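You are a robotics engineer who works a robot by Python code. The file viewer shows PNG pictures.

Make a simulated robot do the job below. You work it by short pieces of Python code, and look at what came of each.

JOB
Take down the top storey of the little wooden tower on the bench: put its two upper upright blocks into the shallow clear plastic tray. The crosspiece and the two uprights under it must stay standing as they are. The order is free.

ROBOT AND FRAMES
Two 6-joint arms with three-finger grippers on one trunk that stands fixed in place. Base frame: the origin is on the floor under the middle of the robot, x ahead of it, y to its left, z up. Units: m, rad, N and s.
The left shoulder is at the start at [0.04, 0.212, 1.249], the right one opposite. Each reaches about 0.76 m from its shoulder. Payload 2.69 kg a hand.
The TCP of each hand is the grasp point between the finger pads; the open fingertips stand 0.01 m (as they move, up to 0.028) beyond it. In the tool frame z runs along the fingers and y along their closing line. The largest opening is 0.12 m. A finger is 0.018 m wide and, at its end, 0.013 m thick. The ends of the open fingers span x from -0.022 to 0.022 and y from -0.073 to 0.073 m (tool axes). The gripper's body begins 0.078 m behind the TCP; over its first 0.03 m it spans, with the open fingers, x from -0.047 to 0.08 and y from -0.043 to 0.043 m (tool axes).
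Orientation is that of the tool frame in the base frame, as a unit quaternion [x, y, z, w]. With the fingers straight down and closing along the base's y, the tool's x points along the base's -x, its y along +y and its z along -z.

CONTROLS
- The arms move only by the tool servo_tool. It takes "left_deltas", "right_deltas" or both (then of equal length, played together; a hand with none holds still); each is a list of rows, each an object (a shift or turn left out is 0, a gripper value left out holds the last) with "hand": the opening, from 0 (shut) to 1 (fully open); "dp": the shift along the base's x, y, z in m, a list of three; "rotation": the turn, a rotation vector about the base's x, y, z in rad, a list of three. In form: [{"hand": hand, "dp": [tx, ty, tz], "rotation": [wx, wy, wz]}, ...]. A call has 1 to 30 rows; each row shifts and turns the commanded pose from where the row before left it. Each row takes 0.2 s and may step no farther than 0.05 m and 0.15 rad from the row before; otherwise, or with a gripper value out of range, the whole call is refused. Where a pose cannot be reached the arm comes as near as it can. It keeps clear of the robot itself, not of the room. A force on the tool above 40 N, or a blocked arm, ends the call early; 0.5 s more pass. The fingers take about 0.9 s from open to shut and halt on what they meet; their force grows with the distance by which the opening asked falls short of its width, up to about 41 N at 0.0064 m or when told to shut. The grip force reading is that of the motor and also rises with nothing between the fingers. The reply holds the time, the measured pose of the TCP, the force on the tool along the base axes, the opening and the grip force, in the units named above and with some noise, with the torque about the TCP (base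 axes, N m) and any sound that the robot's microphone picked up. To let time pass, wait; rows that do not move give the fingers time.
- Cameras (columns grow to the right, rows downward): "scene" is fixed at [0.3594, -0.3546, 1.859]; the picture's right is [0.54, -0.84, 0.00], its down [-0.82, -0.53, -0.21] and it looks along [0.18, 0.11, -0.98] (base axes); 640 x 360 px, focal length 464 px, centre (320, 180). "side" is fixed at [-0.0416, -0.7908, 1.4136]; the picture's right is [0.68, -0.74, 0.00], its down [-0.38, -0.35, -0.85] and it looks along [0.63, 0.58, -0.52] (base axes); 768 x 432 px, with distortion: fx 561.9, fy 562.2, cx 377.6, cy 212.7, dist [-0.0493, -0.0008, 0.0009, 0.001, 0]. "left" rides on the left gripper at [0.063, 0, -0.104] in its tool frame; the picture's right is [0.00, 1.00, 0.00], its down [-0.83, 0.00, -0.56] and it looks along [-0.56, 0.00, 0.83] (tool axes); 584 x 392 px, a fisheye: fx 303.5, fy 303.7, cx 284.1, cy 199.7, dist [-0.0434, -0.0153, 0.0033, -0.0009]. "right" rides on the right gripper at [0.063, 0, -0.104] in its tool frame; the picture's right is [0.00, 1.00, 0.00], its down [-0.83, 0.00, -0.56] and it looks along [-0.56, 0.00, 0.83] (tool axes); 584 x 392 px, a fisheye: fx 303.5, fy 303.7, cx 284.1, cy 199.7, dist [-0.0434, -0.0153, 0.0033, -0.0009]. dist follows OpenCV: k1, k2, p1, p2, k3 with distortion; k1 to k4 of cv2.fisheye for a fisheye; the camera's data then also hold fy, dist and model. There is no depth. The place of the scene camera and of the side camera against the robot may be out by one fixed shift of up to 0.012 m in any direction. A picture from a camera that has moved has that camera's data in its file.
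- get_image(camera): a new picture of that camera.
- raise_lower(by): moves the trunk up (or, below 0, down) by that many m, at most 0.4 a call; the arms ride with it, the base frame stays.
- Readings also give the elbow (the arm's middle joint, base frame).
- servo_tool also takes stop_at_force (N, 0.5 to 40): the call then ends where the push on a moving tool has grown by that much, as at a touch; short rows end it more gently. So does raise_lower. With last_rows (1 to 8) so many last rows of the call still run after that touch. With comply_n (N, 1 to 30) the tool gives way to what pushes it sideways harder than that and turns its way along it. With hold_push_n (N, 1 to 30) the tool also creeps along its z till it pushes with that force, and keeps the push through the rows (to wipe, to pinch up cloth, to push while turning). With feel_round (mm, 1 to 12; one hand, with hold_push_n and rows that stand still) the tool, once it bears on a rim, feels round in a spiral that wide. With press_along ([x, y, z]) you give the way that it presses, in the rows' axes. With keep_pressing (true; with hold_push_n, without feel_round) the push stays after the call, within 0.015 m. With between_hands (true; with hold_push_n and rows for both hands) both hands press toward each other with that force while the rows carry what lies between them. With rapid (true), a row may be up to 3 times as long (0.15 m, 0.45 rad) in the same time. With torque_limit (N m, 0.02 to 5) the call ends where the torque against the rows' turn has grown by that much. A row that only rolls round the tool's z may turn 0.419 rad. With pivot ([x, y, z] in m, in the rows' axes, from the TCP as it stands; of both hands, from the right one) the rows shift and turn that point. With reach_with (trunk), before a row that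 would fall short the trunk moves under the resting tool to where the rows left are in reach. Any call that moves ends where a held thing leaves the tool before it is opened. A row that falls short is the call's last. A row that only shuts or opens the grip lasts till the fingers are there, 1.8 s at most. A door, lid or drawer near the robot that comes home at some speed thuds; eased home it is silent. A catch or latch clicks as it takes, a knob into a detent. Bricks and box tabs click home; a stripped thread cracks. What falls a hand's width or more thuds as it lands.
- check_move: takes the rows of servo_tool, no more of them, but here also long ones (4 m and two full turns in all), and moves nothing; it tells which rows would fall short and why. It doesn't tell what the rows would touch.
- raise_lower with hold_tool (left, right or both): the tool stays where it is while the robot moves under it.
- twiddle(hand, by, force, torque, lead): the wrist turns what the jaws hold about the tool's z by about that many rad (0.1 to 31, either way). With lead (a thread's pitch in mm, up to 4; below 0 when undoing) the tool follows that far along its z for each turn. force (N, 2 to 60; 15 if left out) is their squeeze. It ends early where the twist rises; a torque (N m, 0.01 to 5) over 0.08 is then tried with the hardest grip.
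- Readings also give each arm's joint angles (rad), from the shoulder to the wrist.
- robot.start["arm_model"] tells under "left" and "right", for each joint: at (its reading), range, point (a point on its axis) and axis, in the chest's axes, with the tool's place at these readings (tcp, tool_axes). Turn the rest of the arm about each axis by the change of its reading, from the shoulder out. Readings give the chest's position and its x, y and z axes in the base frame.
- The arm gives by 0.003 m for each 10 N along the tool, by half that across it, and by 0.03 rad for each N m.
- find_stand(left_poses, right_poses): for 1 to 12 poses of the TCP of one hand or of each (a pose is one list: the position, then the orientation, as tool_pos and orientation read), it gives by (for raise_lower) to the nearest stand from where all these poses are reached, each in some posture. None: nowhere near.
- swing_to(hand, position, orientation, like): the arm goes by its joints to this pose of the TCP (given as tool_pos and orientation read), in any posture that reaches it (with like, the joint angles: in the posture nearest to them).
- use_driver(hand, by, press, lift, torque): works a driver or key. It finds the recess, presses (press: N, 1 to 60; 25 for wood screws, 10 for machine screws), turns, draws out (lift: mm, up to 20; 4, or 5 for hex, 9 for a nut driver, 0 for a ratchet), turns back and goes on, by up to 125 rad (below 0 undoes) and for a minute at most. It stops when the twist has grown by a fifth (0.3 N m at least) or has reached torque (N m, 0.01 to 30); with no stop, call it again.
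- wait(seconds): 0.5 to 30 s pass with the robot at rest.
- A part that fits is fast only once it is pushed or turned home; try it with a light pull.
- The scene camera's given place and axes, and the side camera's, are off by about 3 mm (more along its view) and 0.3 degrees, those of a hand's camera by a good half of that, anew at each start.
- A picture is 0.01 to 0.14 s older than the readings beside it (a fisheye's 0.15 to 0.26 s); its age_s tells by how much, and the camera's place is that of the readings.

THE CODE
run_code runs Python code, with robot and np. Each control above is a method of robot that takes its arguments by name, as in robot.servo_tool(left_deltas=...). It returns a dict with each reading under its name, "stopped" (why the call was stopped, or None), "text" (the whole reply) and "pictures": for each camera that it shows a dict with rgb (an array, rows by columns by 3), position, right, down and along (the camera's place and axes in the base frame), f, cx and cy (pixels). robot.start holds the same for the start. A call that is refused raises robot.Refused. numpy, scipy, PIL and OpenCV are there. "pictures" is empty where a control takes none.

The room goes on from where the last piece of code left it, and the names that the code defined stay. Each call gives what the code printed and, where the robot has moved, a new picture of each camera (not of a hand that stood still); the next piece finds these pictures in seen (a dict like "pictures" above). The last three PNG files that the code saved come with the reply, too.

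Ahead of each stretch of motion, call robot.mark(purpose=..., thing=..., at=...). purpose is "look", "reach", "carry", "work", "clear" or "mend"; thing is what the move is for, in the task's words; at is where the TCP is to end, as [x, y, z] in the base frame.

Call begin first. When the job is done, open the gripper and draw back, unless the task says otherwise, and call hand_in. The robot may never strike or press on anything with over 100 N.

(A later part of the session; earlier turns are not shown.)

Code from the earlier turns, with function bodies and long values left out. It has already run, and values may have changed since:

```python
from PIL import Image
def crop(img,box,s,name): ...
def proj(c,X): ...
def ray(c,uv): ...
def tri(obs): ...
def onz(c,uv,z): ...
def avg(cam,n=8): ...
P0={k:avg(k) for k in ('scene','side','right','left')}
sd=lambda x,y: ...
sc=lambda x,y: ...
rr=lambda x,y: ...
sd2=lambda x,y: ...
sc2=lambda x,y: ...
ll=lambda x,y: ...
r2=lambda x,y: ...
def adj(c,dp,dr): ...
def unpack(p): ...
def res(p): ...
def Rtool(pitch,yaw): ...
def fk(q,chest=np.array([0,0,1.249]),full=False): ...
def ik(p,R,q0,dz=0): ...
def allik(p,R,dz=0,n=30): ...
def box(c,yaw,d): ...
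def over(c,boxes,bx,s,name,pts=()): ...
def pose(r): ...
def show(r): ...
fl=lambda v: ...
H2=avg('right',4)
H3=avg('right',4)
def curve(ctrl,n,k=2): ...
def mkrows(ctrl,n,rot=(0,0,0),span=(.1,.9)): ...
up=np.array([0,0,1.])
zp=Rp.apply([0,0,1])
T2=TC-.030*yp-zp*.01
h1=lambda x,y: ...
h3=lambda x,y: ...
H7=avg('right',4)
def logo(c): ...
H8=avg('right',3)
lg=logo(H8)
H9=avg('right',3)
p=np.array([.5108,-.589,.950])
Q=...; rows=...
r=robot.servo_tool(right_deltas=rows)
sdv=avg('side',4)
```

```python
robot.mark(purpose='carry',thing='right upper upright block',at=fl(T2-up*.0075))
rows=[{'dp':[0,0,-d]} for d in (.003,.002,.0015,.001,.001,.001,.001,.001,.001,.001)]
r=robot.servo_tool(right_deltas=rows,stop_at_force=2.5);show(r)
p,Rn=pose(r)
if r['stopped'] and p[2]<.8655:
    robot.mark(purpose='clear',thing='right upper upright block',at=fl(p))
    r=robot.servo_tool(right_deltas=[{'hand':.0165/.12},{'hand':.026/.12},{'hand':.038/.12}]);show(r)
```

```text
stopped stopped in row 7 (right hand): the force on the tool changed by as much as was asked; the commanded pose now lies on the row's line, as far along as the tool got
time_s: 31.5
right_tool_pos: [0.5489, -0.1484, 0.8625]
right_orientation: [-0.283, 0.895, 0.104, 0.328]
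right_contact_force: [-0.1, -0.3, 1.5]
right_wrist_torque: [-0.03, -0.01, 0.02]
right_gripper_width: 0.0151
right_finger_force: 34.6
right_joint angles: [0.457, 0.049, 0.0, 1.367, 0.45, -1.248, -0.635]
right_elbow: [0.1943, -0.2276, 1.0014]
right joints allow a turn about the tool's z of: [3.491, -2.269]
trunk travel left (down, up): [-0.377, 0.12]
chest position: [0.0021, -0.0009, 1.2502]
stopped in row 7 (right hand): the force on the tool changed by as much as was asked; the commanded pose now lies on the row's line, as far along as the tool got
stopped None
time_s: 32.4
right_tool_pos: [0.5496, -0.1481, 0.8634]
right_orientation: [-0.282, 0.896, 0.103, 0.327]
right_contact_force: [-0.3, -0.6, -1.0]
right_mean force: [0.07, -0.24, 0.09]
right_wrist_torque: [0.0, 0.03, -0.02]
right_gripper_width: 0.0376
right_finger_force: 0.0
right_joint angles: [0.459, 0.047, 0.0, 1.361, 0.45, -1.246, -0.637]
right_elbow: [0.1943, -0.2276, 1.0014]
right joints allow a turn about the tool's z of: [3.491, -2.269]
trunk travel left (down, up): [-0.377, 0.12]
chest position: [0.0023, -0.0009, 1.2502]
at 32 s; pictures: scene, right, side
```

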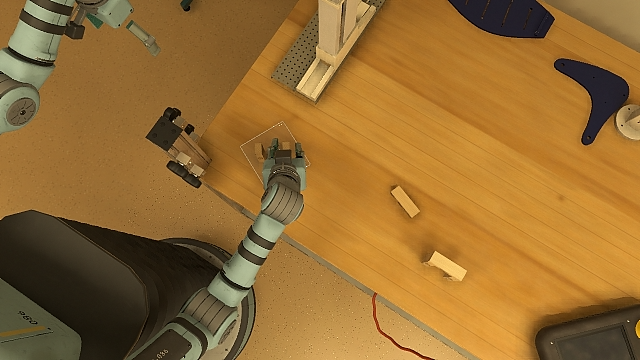

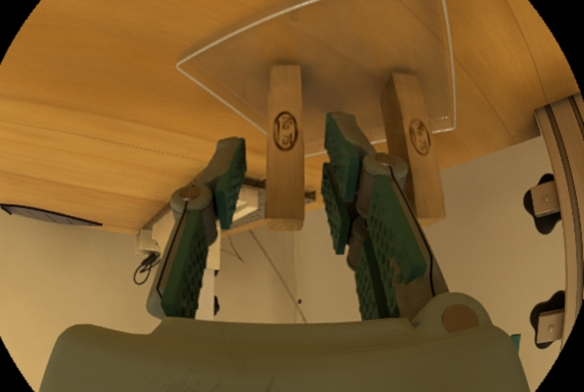

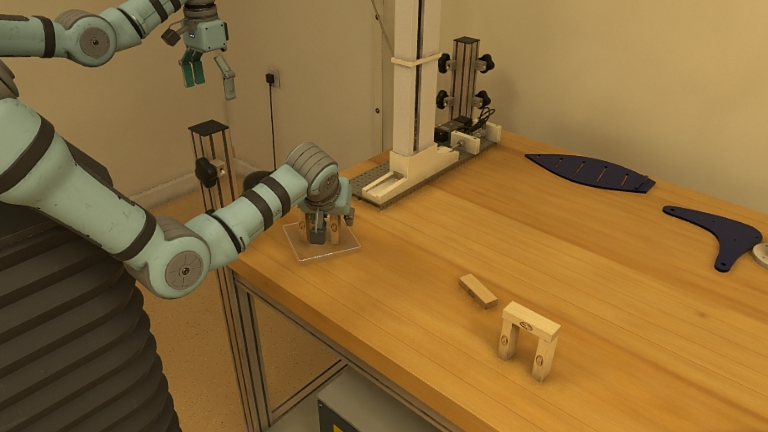

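```python
p,Rn=pose(r)
end=p-zp*.15+up*.025+[0,-.02,0]
rows,Q=mkrows([p,p-zp*.06+up*.005,p-zp*.11+up*.015,end],12)
for x,q in zip(rows,Q[:-1]):
    if q[2]>.93:x['hand']=1.0
ck=robot.check_move(right_deltas=rows);print(ck['text'],end)
assert 'would fall short' not in ck['text']
robot.mark(purpose='clear',thing='upper upright blocks in the tray',at=fl(end))
r=robot.servo_tool(right_deltas=rows);show(r)
sdv=avg('side',6);scv=avg('scene',6)
Image.fromarray(np.hstack([P0['side']['rgb'][250:395,450:580],sdv['rgb'][250:395,450:580]])).resize((1300,725),Image.BICUBIC).save('a.png')
Image.fromarray(np.hstack([P0['scene']['rgb'][105:205,225:325],scv['rgb'][105:205,225:325]])).resize((1200,600),Image.BICUBIC).save('b.png')
crop(sdv['rgb'],(250,160,390,280),7,'c.png')
```

```text
every row is in reach [ 0.4706 -0.2234  1.0033]
stopped None
time_s: 35.1
right_tool_pos: [0.4707, -0.2236, 1.0024]
right_orientation: [-0.282, 0.896, 0.104, 0.327]
right_contact_force: [0.6, -1.0, -0.3]
right_wrist_torque: [0.02, 0.0, 0.0]
right_gripper_width: 0.1195
right_finger_force: 0.1
right_joint angles: [0.414, 0.435, 0.0, 2.0, 0.81, -1.691, -0.25]
right_elbow: [0.1728, -0.335, 1.0165]
right joints allow a turn about the tool's z of: [3.142, -2.618]
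trunk travel left (down, up): [-0.377, 0.12]
chest position: [0.0023, -0.0011, 1.2502]
at 35 s; pictures: scene, right, side, a.png, b.png, c.png
```

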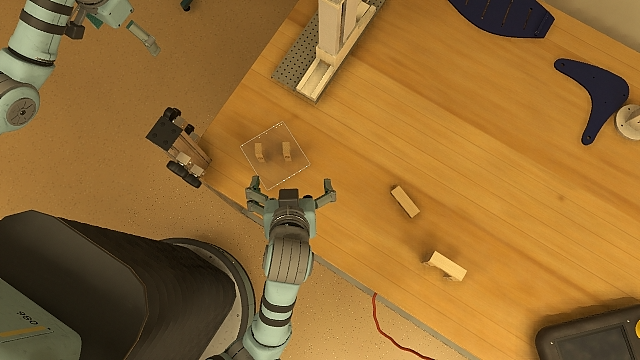

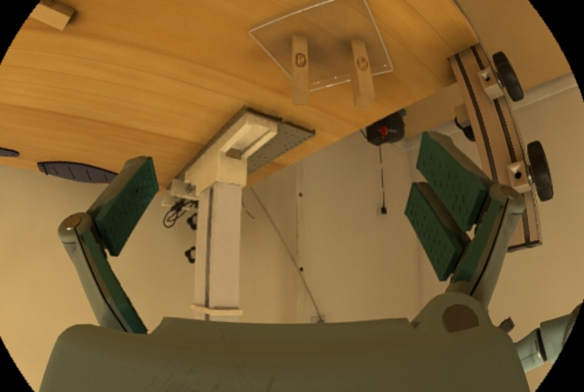

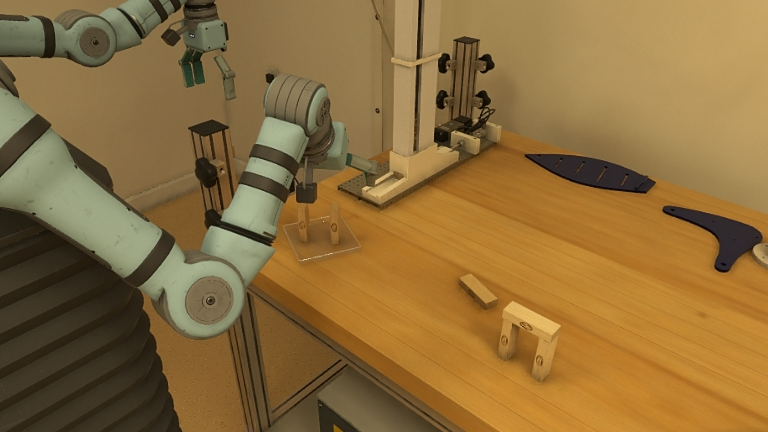

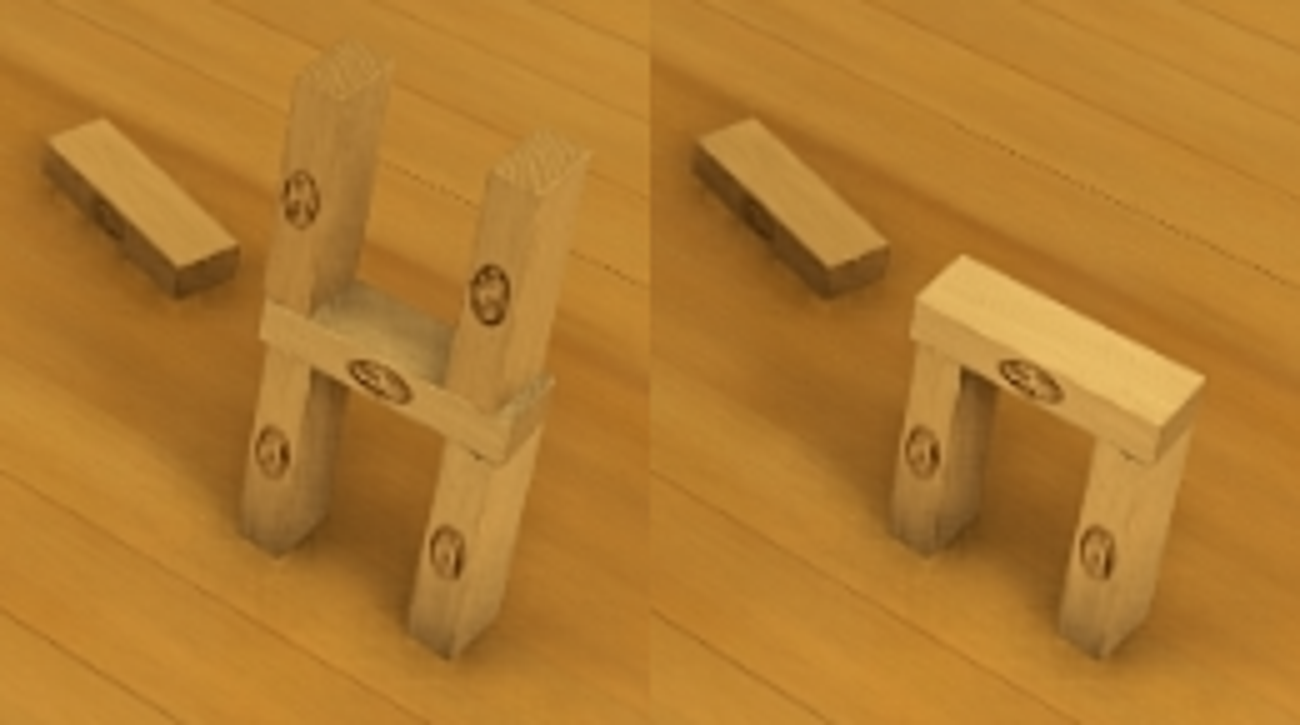

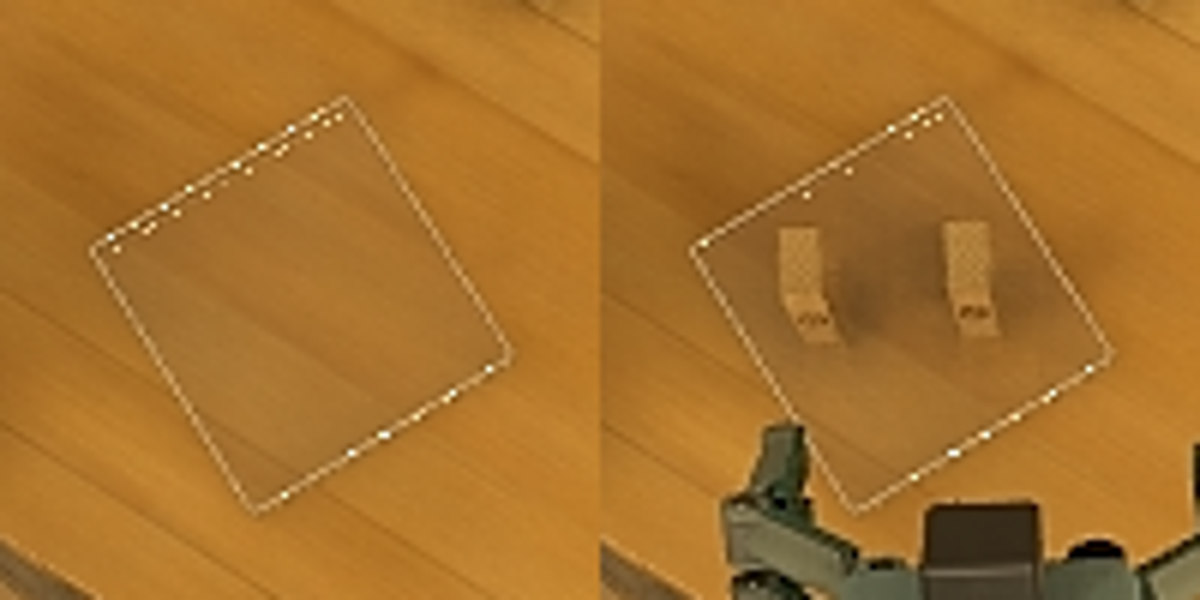

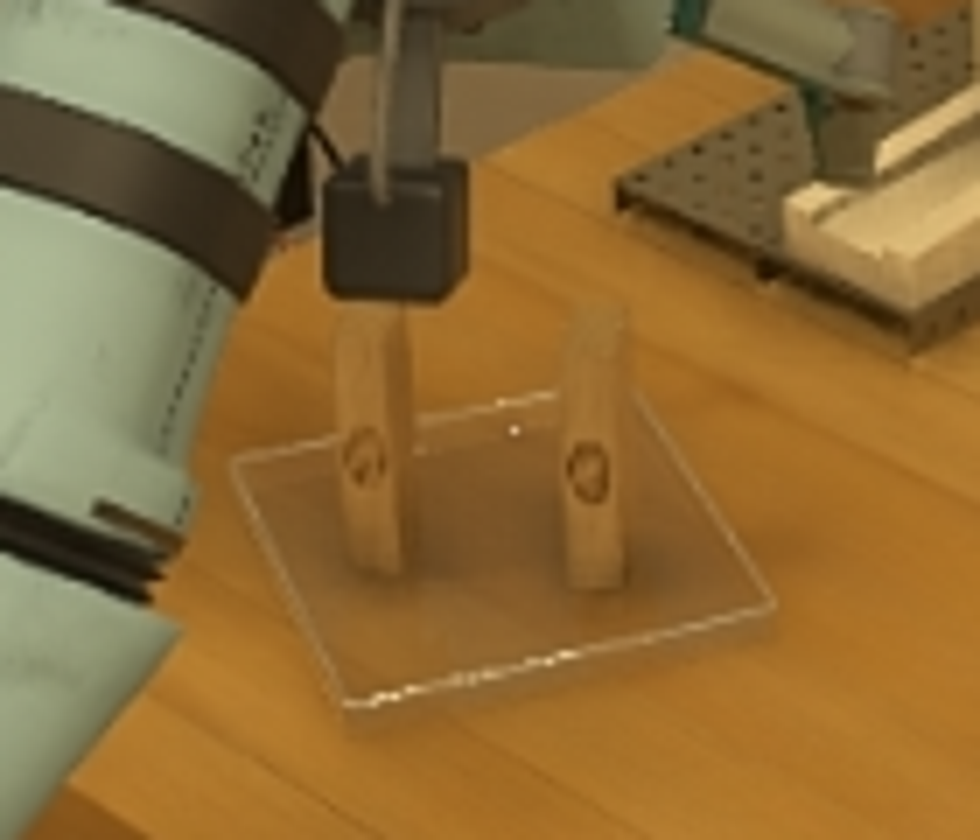

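Request:
hand_in()

```text
Handed in.
```

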